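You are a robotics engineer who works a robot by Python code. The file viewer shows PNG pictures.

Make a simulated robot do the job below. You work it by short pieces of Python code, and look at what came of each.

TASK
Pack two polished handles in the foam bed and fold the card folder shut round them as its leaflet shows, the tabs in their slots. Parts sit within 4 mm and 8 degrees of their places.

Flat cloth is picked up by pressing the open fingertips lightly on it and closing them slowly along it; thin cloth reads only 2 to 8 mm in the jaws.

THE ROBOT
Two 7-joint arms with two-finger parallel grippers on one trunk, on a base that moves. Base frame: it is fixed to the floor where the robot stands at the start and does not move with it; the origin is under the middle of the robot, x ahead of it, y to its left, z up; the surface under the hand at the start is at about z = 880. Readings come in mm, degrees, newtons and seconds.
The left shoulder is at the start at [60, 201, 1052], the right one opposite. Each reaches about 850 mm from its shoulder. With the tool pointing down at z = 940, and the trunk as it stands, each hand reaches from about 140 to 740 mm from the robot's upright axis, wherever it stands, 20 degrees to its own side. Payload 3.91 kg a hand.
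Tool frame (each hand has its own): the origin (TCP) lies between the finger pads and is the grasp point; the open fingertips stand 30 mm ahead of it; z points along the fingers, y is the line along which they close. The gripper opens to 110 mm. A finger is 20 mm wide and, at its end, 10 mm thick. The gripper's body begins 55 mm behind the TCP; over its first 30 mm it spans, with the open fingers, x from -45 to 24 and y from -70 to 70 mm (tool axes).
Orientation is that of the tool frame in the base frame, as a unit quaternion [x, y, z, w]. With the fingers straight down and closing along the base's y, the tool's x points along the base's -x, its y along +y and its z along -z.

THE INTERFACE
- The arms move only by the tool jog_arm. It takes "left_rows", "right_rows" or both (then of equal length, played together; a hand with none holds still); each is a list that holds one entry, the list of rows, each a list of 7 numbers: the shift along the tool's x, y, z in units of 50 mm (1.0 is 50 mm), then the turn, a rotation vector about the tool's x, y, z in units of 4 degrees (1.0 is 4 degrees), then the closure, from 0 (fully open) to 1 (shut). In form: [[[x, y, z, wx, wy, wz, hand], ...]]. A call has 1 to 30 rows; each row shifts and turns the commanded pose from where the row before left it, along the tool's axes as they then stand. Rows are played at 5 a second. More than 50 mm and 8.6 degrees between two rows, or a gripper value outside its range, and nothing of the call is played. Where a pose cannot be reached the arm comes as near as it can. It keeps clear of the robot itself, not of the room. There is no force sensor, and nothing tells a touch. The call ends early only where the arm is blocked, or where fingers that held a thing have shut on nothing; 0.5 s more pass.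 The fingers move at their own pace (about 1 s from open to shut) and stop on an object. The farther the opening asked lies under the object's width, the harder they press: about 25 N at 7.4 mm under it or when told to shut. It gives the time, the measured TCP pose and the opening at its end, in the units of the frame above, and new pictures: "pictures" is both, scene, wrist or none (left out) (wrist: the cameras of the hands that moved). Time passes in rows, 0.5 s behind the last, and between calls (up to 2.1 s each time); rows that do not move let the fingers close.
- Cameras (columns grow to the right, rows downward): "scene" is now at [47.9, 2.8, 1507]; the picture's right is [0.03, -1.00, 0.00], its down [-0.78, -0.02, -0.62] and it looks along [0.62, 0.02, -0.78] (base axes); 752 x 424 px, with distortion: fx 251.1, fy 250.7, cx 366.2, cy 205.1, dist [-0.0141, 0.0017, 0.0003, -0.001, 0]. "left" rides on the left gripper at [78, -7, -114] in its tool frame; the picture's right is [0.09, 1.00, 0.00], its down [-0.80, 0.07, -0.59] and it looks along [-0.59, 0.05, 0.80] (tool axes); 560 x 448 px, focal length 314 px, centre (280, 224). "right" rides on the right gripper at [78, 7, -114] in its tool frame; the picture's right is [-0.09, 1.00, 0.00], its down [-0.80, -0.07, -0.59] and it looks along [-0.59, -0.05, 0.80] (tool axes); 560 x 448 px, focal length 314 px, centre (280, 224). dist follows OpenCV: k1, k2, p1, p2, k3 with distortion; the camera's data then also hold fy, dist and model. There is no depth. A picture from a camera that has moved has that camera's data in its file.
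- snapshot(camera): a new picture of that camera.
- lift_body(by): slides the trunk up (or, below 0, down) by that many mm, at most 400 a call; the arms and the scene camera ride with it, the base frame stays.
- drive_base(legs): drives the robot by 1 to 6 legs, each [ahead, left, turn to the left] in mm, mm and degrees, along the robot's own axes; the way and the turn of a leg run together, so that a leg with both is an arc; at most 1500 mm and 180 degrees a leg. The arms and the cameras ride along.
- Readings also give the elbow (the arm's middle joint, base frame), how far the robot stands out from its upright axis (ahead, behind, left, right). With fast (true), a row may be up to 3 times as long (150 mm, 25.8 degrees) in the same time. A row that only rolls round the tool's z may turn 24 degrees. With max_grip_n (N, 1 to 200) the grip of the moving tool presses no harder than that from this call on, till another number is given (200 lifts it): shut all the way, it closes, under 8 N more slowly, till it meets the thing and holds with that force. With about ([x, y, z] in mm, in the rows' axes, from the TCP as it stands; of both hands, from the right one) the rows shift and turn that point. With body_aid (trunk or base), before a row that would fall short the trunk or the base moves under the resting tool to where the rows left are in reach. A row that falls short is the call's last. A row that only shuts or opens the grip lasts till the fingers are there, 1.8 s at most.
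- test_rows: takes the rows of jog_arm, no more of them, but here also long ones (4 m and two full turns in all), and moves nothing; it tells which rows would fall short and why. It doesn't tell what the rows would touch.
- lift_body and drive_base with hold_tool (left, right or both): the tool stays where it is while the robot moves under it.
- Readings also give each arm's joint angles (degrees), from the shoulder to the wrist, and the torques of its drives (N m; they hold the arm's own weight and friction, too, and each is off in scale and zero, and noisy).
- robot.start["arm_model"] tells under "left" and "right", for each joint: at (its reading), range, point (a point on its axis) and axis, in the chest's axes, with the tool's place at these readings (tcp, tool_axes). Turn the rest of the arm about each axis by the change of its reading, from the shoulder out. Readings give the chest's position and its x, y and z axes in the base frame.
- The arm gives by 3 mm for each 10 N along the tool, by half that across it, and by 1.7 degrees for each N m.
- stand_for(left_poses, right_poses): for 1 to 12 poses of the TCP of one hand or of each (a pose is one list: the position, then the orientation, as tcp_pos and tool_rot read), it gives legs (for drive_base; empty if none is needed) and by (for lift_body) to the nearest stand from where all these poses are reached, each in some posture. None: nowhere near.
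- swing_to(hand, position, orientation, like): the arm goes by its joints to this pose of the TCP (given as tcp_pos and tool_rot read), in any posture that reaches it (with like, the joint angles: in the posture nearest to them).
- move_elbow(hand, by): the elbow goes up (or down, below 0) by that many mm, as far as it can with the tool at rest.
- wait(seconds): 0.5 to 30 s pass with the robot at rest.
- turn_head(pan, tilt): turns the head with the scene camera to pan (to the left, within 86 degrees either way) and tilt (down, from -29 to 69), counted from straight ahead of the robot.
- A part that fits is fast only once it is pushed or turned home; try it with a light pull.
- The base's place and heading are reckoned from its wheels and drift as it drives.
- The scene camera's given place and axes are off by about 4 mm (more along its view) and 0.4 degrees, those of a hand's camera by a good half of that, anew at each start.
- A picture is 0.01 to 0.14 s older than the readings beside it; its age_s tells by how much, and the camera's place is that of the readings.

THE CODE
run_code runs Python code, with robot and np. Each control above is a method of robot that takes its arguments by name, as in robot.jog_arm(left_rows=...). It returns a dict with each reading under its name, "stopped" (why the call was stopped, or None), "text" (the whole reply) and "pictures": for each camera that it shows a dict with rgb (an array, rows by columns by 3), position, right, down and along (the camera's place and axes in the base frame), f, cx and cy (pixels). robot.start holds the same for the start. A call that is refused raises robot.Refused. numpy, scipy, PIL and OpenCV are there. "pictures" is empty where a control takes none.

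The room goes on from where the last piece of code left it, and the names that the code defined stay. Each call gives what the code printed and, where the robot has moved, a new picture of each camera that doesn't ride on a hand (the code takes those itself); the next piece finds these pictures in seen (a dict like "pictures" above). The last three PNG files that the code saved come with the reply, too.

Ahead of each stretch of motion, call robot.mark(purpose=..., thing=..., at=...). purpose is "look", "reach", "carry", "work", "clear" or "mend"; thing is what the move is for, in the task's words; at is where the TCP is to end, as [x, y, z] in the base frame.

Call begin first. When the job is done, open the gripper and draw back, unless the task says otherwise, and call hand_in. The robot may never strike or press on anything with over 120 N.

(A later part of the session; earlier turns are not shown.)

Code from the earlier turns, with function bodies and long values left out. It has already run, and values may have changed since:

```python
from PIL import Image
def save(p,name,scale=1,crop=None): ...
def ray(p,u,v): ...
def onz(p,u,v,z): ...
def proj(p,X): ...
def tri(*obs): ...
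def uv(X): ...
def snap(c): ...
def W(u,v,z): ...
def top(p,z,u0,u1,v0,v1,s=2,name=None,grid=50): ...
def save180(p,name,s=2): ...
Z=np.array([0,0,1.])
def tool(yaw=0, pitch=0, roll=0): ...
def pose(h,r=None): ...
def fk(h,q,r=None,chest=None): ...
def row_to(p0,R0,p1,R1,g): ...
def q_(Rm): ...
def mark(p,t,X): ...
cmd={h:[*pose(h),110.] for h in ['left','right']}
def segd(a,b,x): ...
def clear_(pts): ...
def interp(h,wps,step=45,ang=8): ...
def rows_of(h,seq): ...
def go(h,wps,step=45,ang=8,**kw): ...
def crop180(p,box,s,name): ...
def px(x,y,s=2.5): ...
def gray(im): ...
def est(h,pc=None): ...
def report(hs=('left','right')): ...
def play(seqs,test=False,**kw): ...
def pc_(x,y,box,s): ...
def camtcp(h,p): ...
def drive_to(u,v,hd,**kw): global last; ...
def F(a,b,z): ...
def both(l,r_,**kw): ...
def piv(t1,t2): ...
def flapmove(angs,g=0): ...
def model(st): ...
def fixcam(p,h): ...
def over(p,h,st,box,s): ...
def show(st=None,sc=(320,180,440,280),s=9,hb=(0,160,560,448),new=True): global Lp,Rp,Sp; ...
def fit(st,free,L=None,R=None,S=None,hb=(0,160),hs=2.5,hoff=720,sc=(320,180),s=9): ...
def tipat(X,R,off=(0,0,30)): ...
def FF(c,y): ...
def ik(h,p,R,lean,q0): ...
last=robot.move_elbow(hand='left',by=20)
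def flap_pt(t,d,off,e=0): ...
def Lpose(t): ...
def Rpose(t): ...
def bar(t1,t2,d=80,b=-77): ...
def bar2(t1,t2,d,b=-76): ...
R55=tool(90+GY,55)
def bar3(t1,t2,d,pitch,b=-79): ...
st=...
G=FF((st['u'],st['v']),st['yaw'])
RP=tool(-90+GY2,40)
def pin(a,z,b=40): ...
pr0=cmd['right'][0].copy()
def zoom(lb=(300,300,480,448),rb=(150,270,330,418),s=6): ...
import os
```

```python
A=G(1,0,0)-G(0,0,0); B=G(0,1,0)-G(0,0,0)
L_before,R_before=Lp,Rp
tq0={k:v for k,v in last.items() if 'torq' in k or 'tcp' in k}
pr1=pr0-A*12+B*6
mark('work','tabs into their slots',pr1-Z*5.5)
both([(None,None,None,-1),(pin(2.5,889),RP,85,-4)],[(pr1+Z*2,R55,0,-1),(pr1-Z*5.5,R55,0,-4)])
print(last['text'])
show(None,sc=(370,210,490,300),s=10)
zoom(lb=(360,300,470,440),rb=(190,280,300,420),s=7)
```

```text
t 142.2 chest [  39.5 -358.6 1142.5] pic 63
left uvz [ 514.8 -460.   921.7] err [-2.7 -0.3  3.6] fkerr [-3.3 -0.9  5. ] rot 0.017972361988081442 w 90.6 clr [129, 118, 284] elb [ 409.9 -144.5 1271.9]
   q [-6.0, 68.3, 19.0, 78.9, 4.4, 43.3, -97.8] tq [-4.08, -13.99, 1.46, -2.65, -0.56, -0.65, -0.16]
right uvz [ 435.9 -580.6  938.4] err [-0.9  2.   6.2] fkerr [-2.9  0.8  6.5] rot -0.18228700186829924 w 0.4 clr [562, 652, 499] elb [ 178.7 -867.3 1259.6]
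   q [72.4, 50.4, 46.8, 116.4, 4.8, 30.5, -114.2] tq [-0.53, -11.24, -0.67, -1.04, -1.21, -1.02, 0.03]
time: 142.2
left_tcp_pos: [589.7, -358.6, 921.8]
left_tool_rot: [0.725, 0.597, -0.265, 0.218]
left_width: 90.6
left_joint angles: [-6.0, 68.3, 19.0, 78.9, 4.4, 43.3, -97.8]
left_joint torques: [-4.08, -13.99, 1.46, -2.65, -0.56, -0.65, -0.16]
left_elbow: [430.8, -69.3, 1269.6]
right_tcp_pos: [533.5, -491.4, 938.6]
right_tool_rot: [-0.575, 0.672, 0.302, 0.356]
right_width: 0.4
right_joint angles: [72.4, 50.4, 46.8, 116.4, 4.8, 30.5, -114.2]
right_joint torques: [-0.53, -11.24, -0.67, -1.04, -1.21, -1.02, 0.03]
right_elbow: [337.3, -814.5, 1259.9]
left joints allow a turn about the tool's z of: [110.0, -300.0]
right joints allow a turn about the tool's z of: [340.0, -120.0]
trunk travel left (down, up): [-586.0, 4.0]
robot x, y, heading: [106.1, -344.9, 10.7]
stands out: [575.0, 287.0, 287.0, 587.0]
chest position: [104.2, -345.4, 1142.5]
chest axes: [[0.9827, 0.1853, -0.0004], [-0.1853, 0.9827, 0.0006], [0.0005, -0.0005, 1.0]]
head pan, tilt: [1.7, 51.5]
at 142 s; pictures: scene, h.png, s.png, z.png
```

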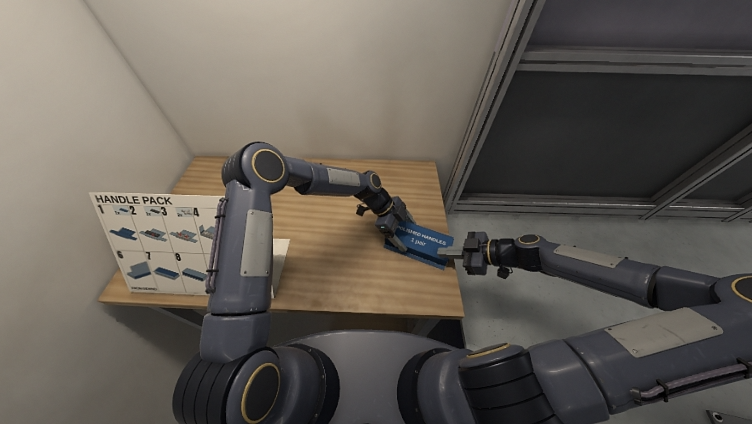

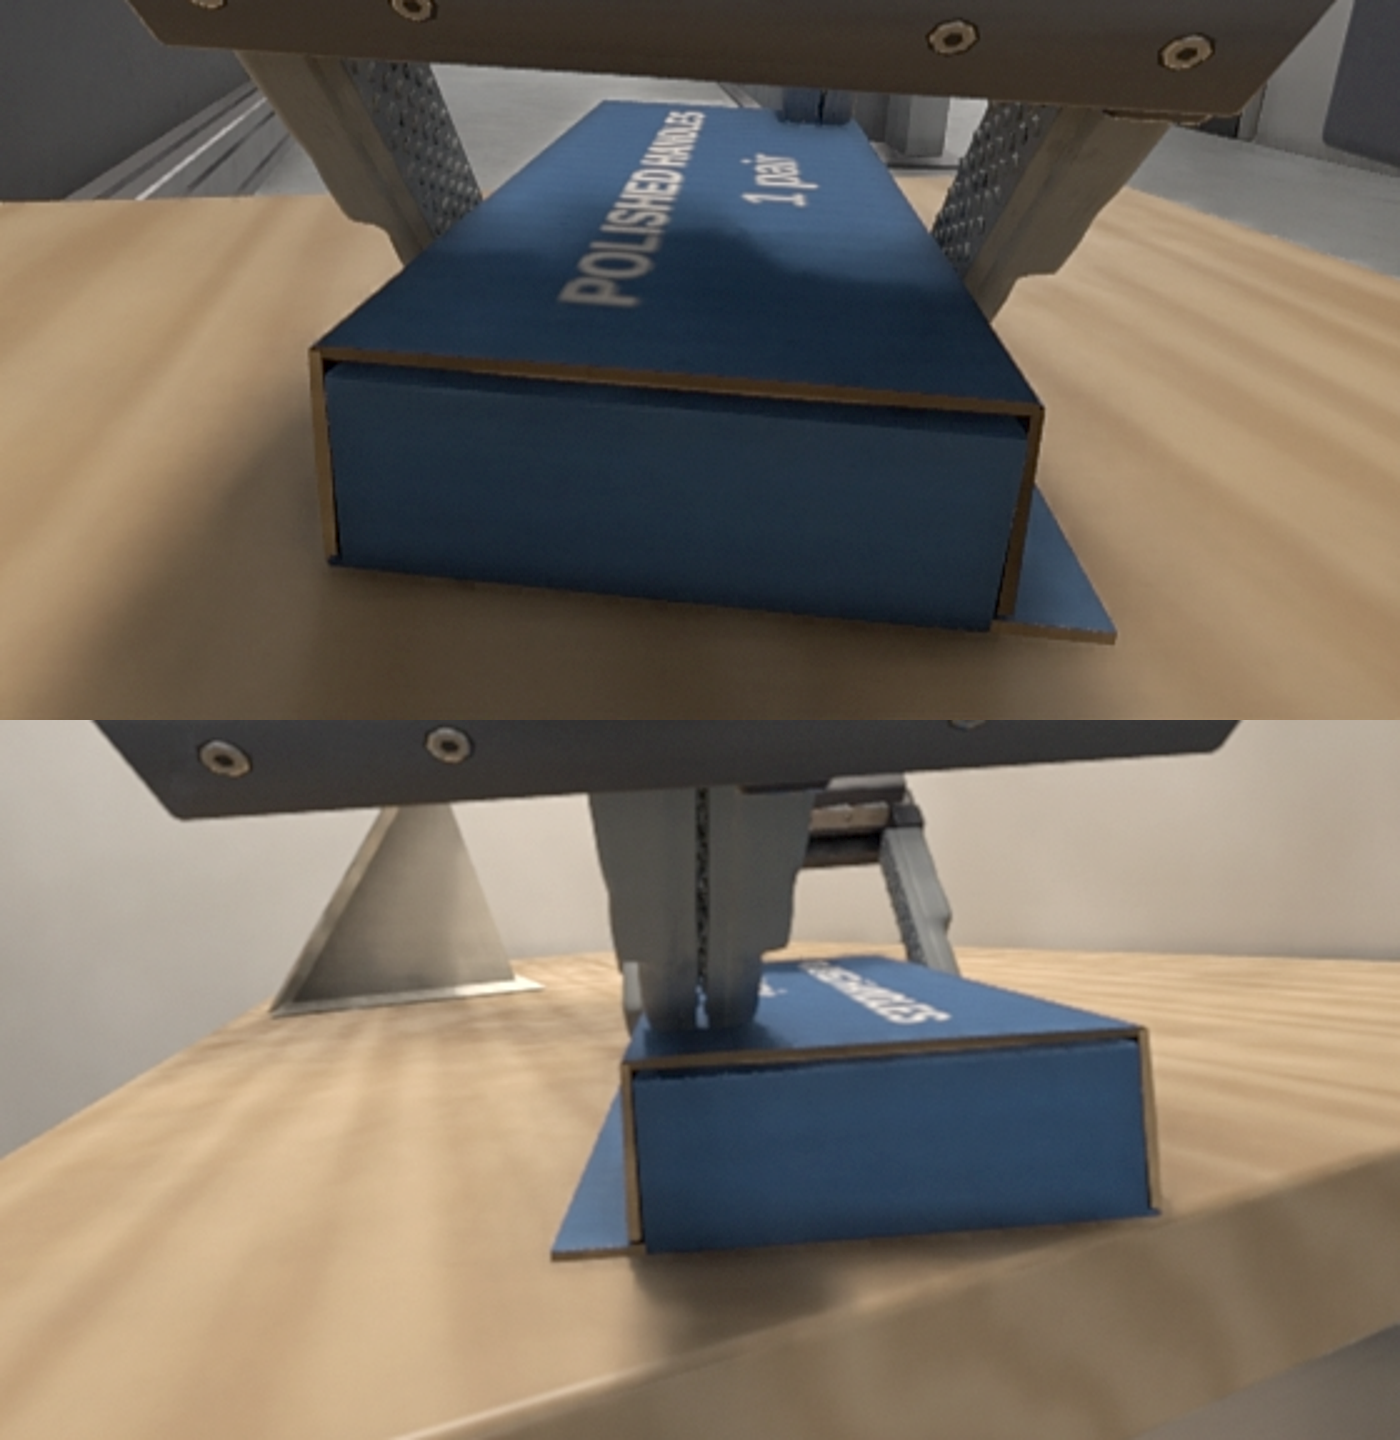

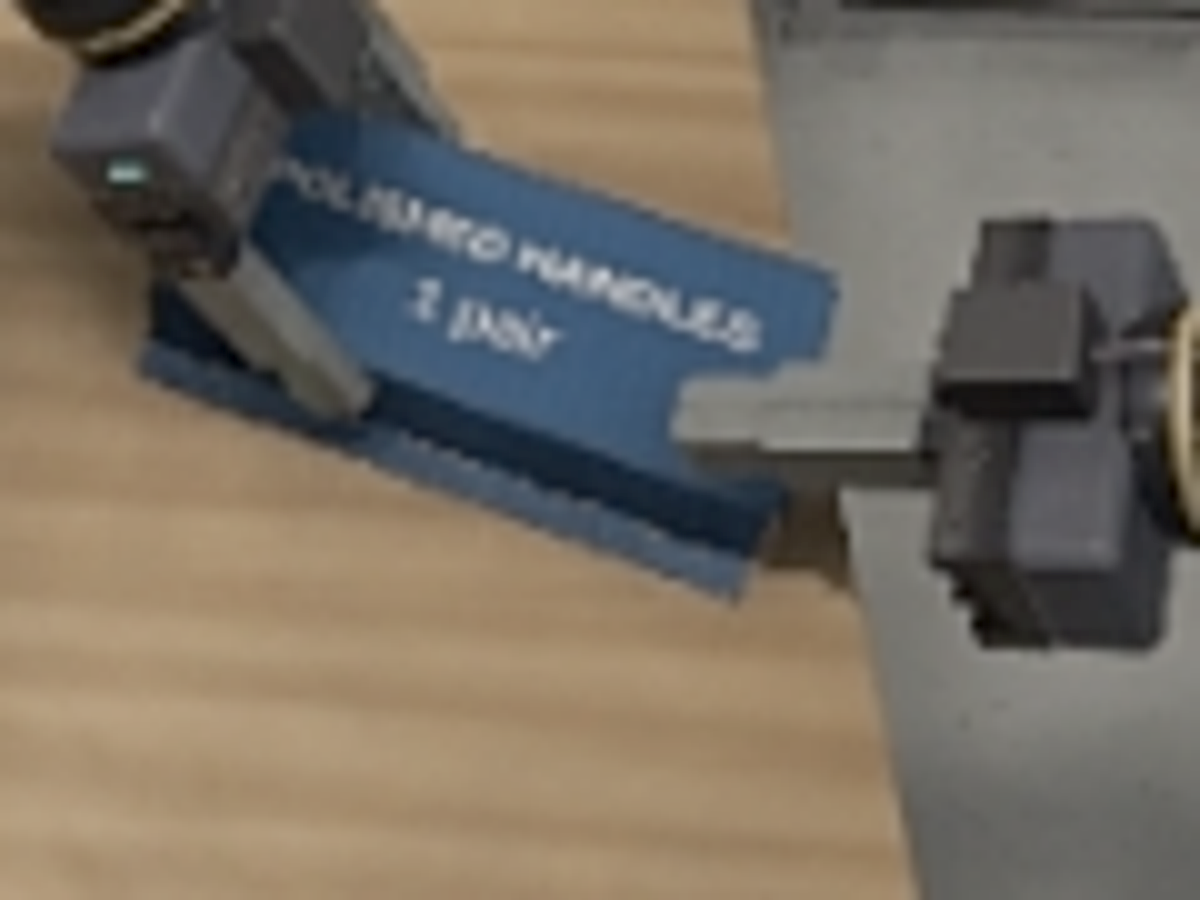

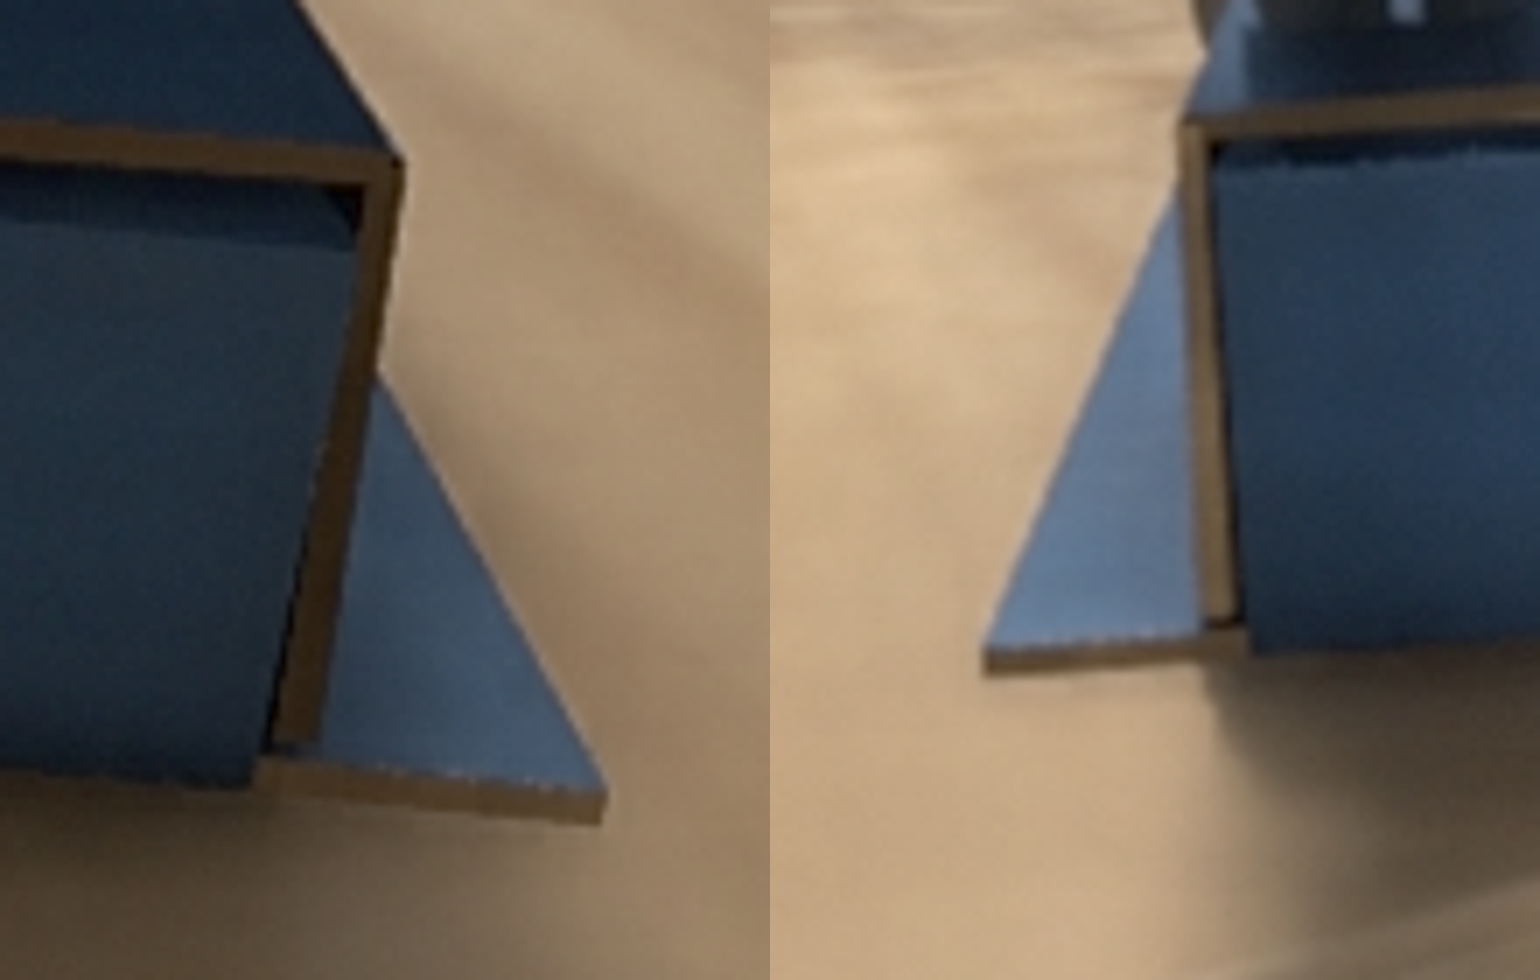

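```python
D=B*35
mark('carry','folder in from the table edge',pin(2.5,891.5)+D)
both([(pin(2.5,891.5),RP,85,-1),(pin(2.5,891.5)+D*0.12,RP,85,-1),(pin(2.5,891.5)+D*0.88,RP,85,-3),(pin(2.5,891.5)+D,RP,85,-1)],
     [(pr1-Z*1.5,R55,0,-1),(pr1-Z*1.5+D*0.12,R55,0,-1),(pr1-Z*1.5+D*0.88,R55,0,-3),(pr1-Z*2.5+D,R55,0,-1)])
mark('clear','front wall',pin(1,892)+D)
go('left',[(pin(1,892)+D,RP,104,-4)])
show(None,sc=(360,205,480,295),s=10)
zoom(lb=(360,300,470,440),rb=(190,280,300,420),s=7)
```

```text
t 143.9 chest [  41.6 -358.6 1141.2] pic 64
left uvz [ 528.6 -428.   921.7] err [-1.7 -0.9  1.2] fkerr [-2.5 -1.6  1.4] rot -0.09289348332715 w 90.6 clr [120, 99, 263] elb [ 410.4 -122.9 1270.5]
   q [-2.3, 66.9, 19.1, 78.9, 3.6, 45.7, -100.2] tq [-4.29, -17.41, 2.19, -2.67, -0.31, 0.21, -0.1]
right uvz [ 449.4 -548.3  939. ] err [-0.2  1.8  3.8] fkerr [-1.3  2.1  3.4] rot 0.003356066063339555 w 0.4 clr [560, 617, 468] elb [ 207.8 -859.9 1255.6]
   q [66.4, 51.4, 46.2, 117.8, 5.2, 24.7, -110.8] tq [-2.81, -12.53, 2.57, -0.52, -0.05, -0.17, 0.12]
t 145.8 chest [  41.8 -358.1 1141.2] pic 65
left uvz [ 528.5 -427.4  922.8] err [-0.4 -0.9  1.7] fkerr [-1.8 -1.1  1.9] rot 0.26944494638010236 w 103.6 clr [121, 100, 263] elb [ 410.2 -122.5 1271.6]
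   q [-2.4, 66.7, 19.0, 79.0, 3.6, 46.0, -100.0] tq [-7.0, -16.74, 4.31, -3.29, 0.44, 0.07, 0.02]
at 146 s; pictures: scene, h.png, s.png, z.png
```

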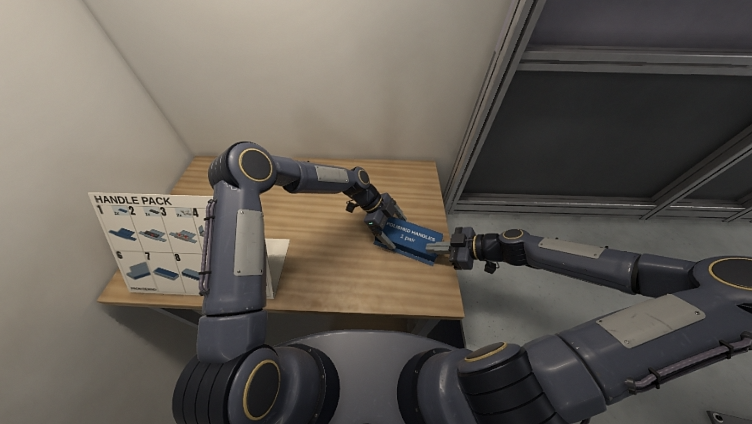

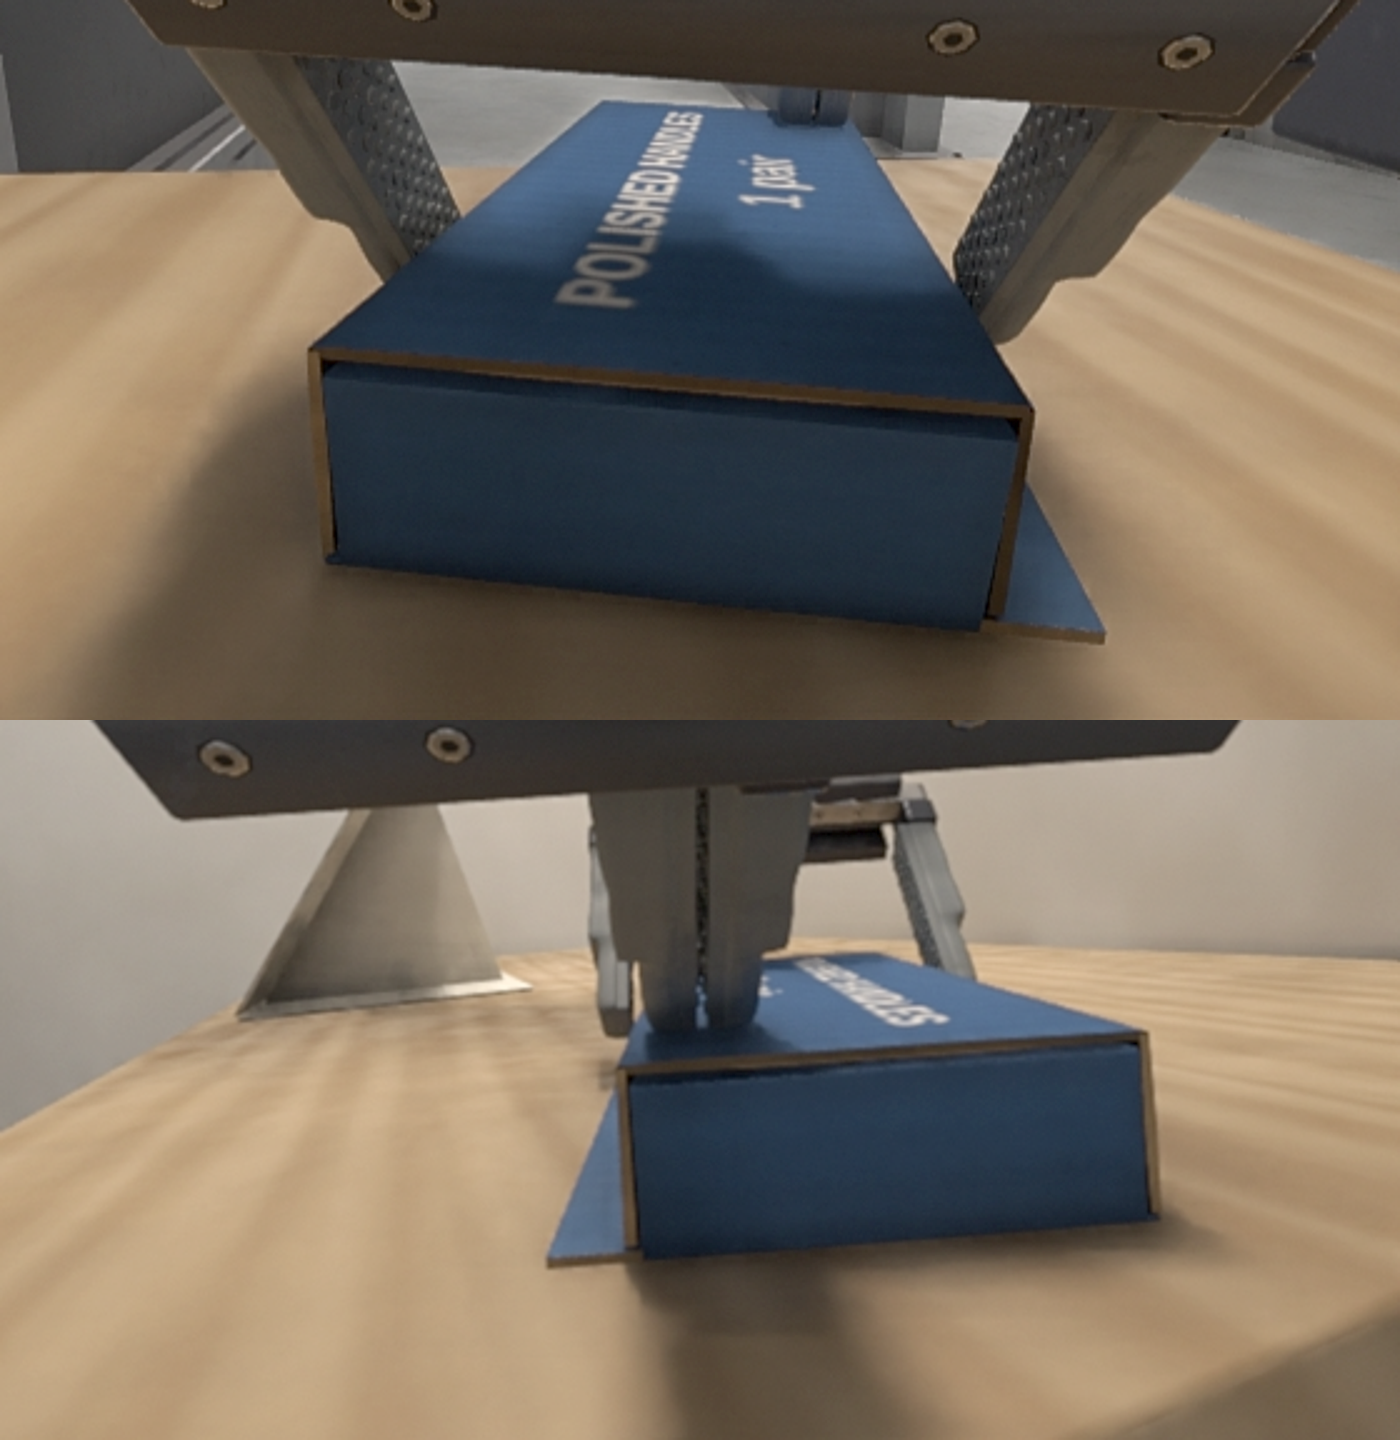

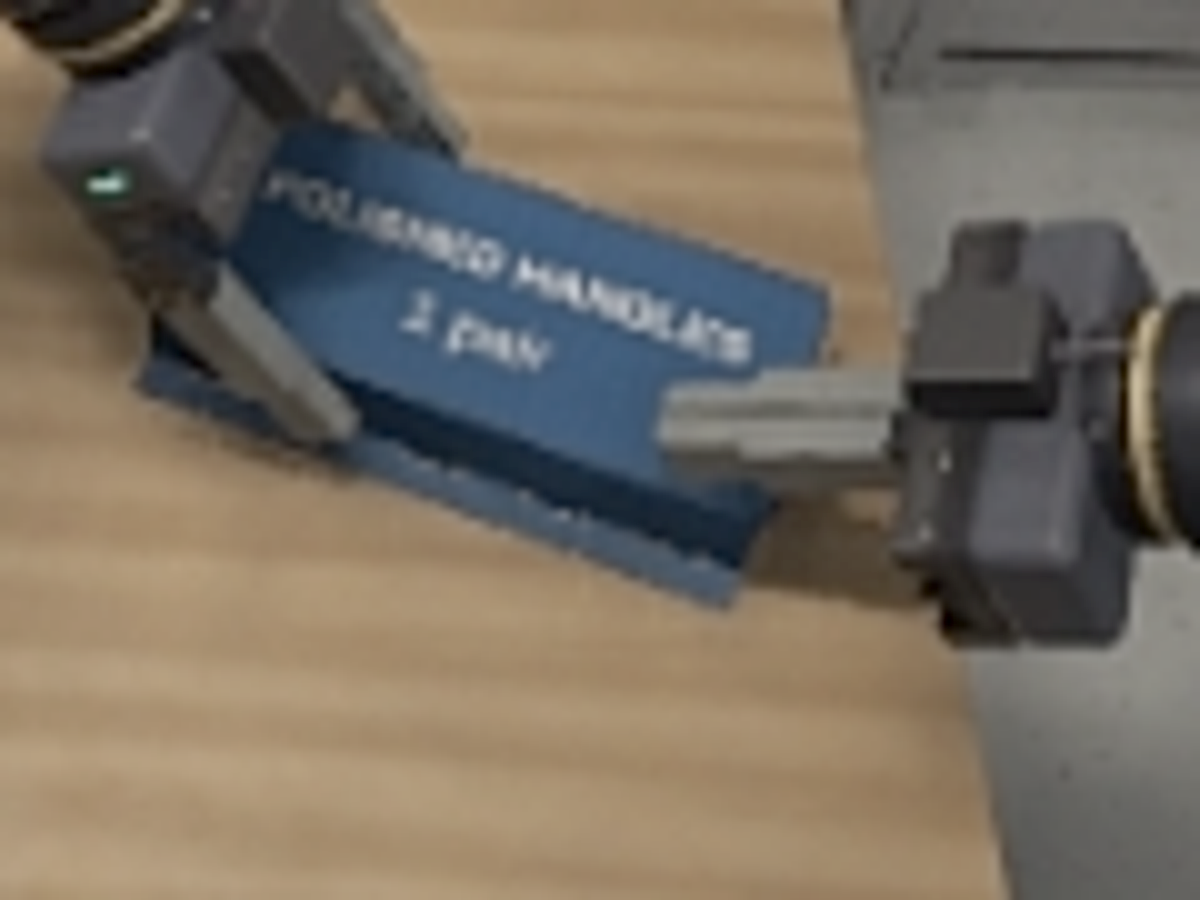

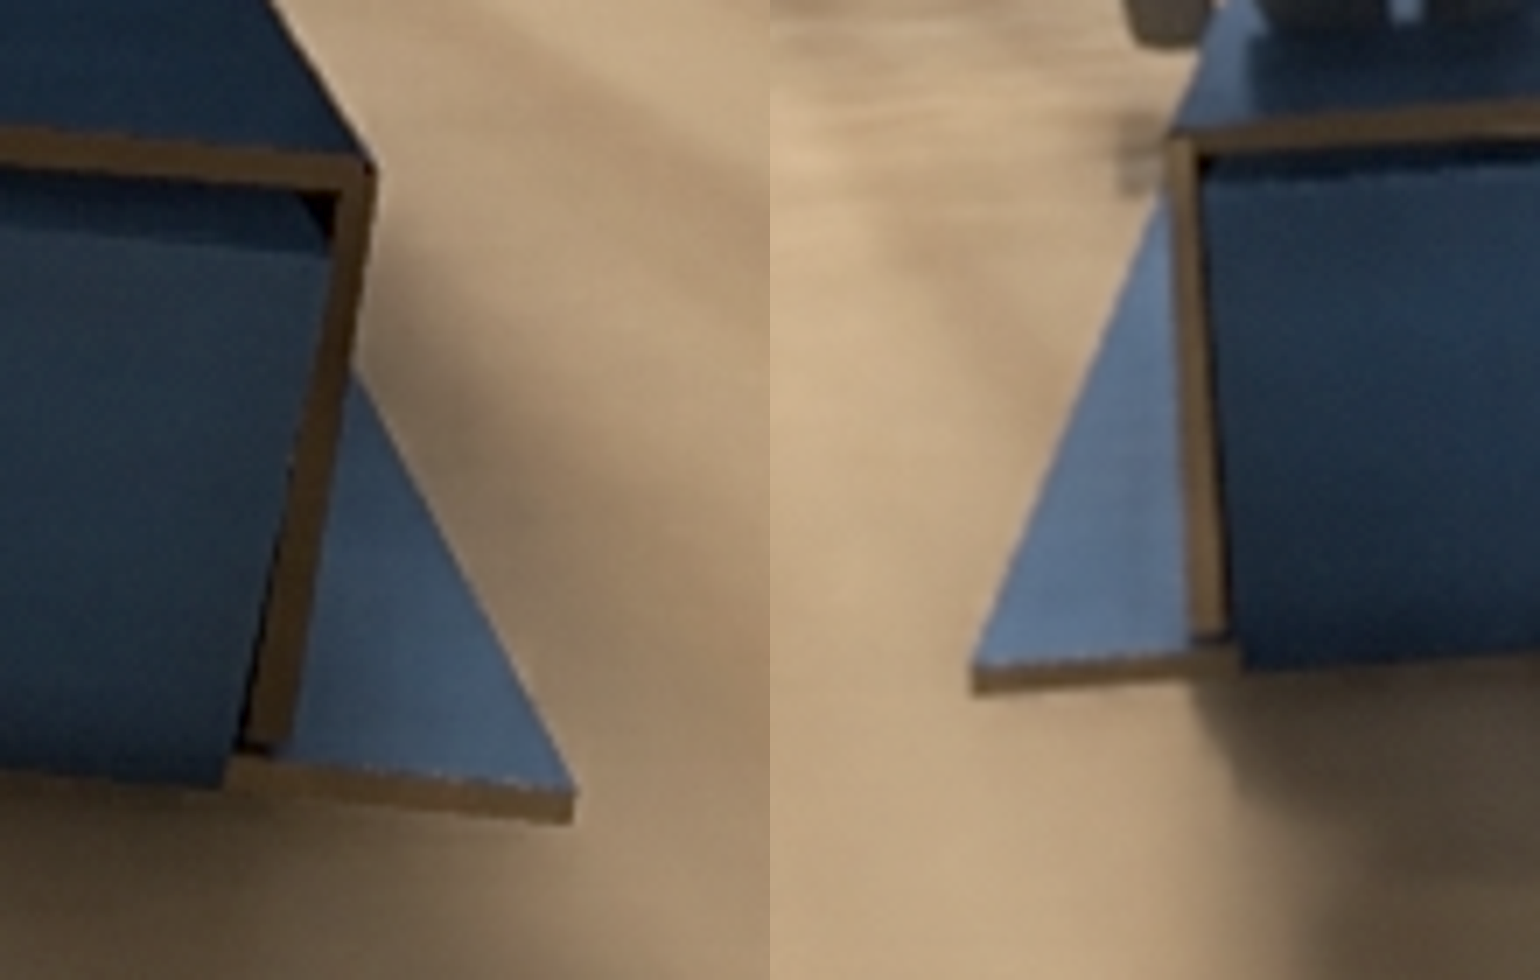

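```python
mark('clear','lid',pr1+D+Z*8)
go('right',[(pr1+D+Z*8,R55,0,-3)])
show(None,sc=(360,205,480,295),s=10)
zoom(lb=(360,300,470,440),rb=(190,295,300,435),s=7)
```

```text
t 146.7 chest [  42.  -358.2 1141.2] pic 66
right uvz [ 449.  -547.   946.5] err [-0.6  3.2  0.8] fkerr [-1.3  3.   1. ] rot 0.05431970538390169 w 0.4 clr [560, 615, 466] elb [ 206.2 -856.9 1263.9]
   q [66.4, 49.9, 46.9, 118.4, 5.7, 25.0, -110.0] tq [-2.9, -13.5, 4.45, -0.18, 0.41, 0.37, 0.12]
at 147 s; pictures: scene, h.png, s.png, z.png
```

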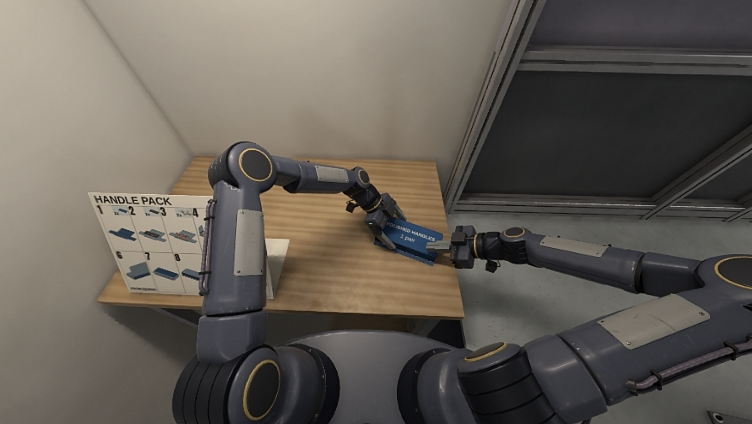

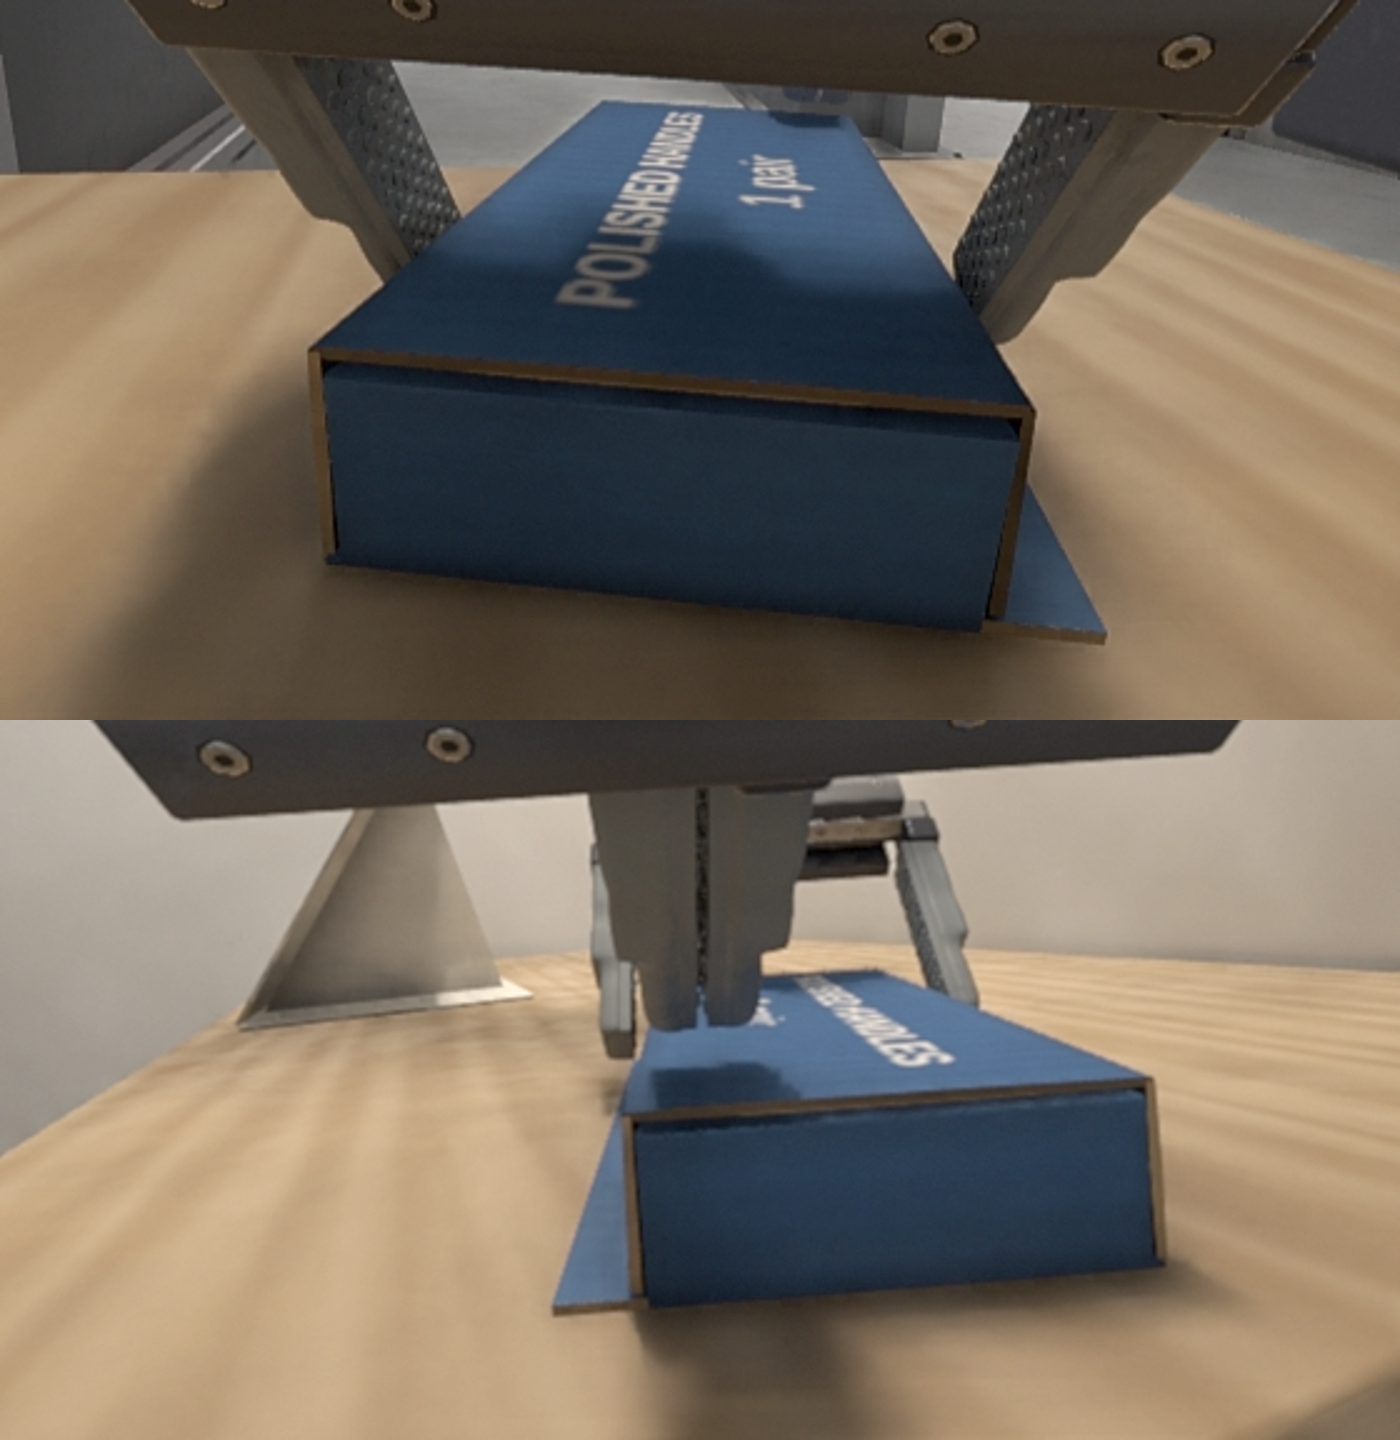

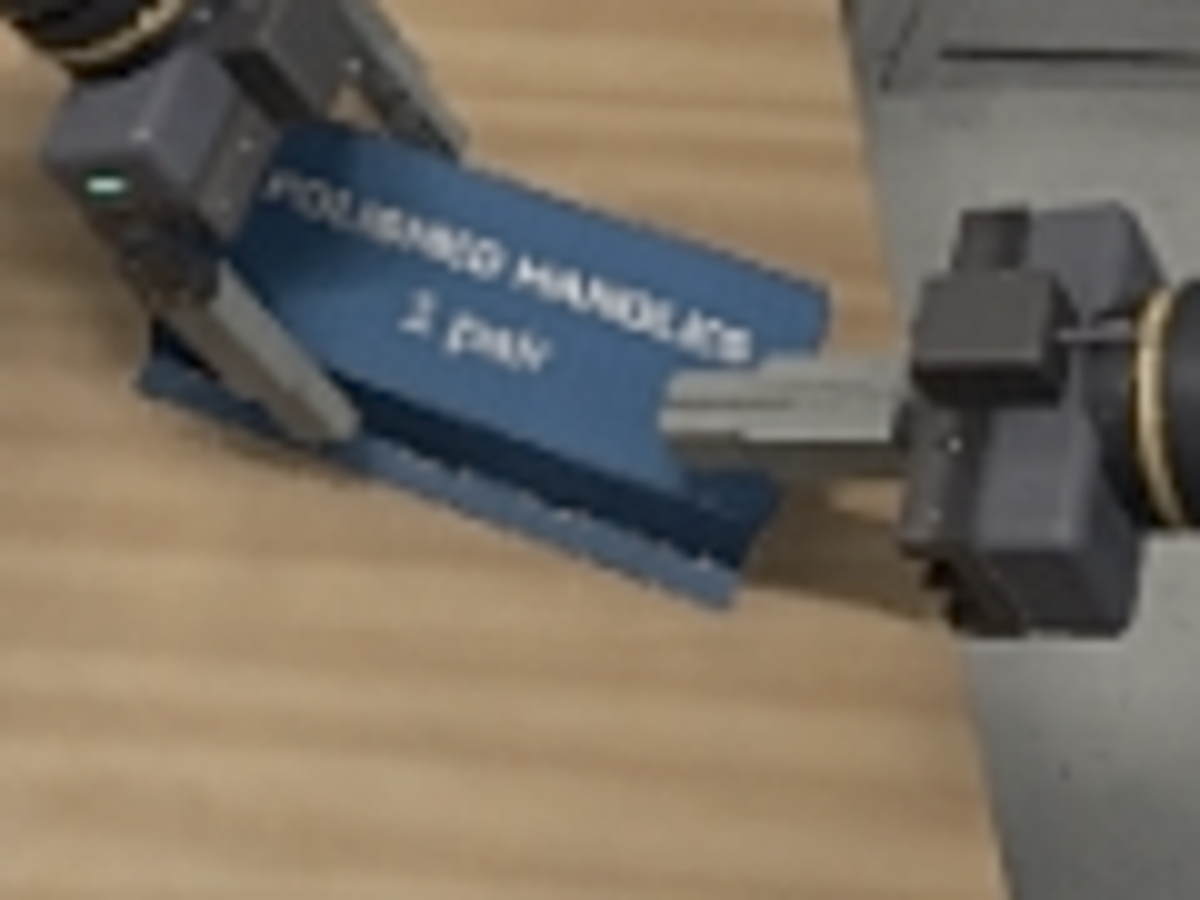

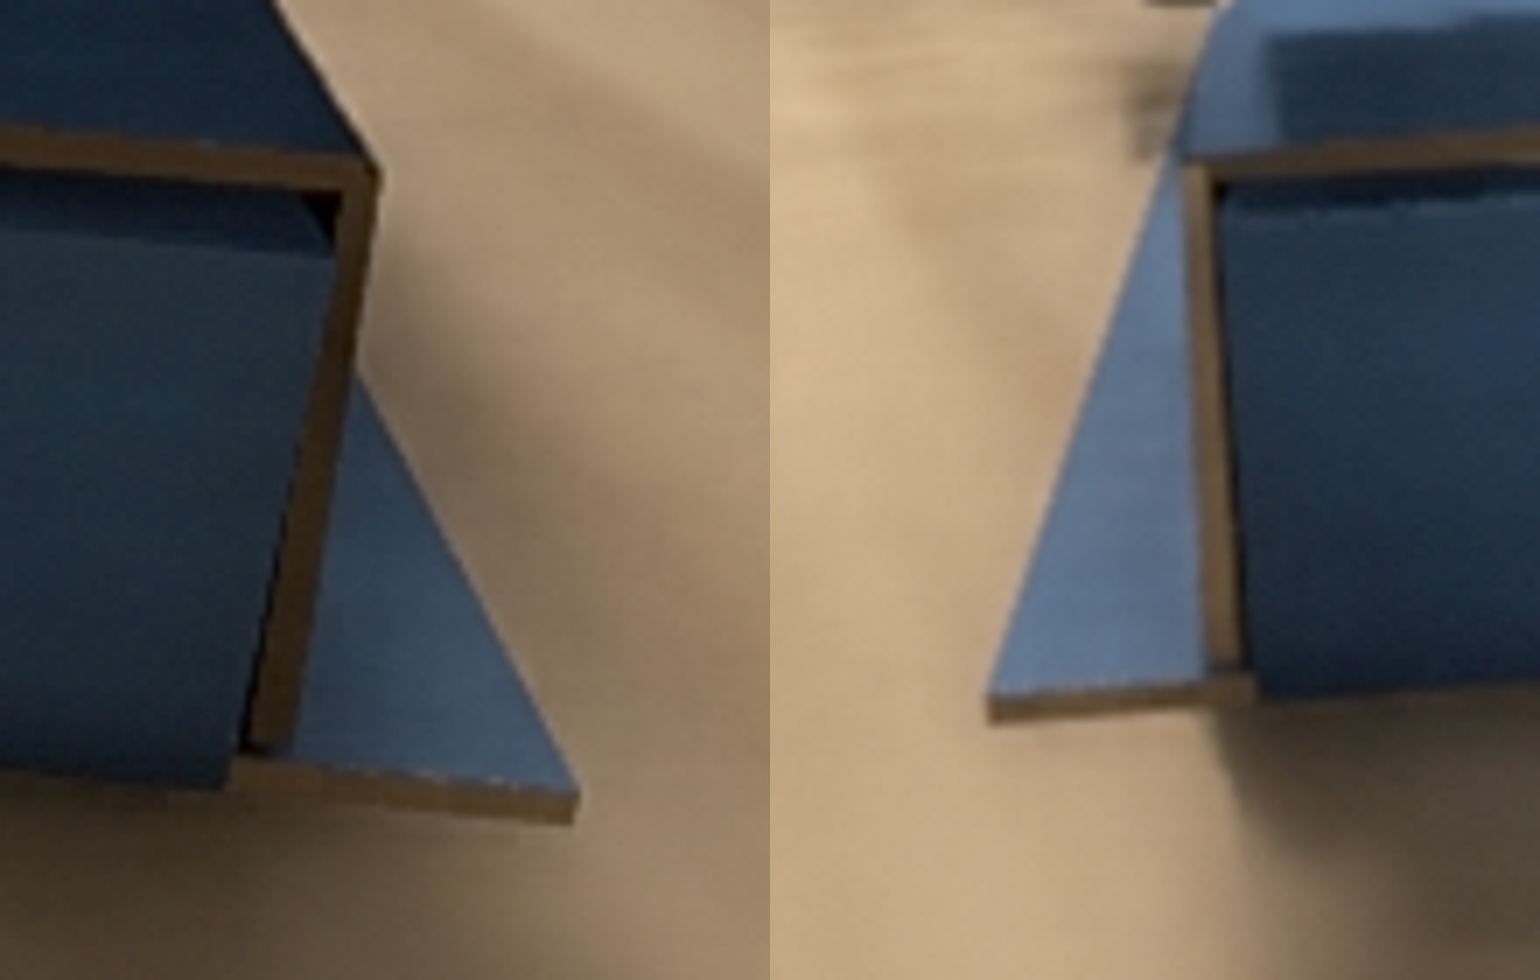

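```python
L_rest,R_rest=Lp,Rp
mark('work','light pull on the lid to check the tabs',pin(1.3,904.5)+D)
go('left',[(pin(1.3,899.5)+D,RP,96,-2),(None,None,82,-1),(None,None,82,-2),(pin(1.3,904.5)+D,RP,82,-3)],max_grip_n=7)
show(None,sc=(360,205,480,295),s=10)
zoom(lb=(360,308,470,448),rb=(190,295,300,435),s=7)
```

```text
t 149.6 chest [  41.5 -359.1 1141.7] pic 67
left uvz [ 529.3 -427.4  934.1] err [ 0.1 -0.7  0.5] fkerr [-1.5 -0.9  0.6] rot 0.21147457524391527 w 90.5 clr [128, 105, 260] elb [ 406.7 -121.9 1278.9]
   q [-2.6, 65.4, 19.2, 79.2, 3.7, 46.9, -99.2] tq [-7.58, -18.18, 5.13, -3.64, 0.78, 0.18, 0.02]
at 150 s; pictures: scene, h.png, s.png, z.png
```

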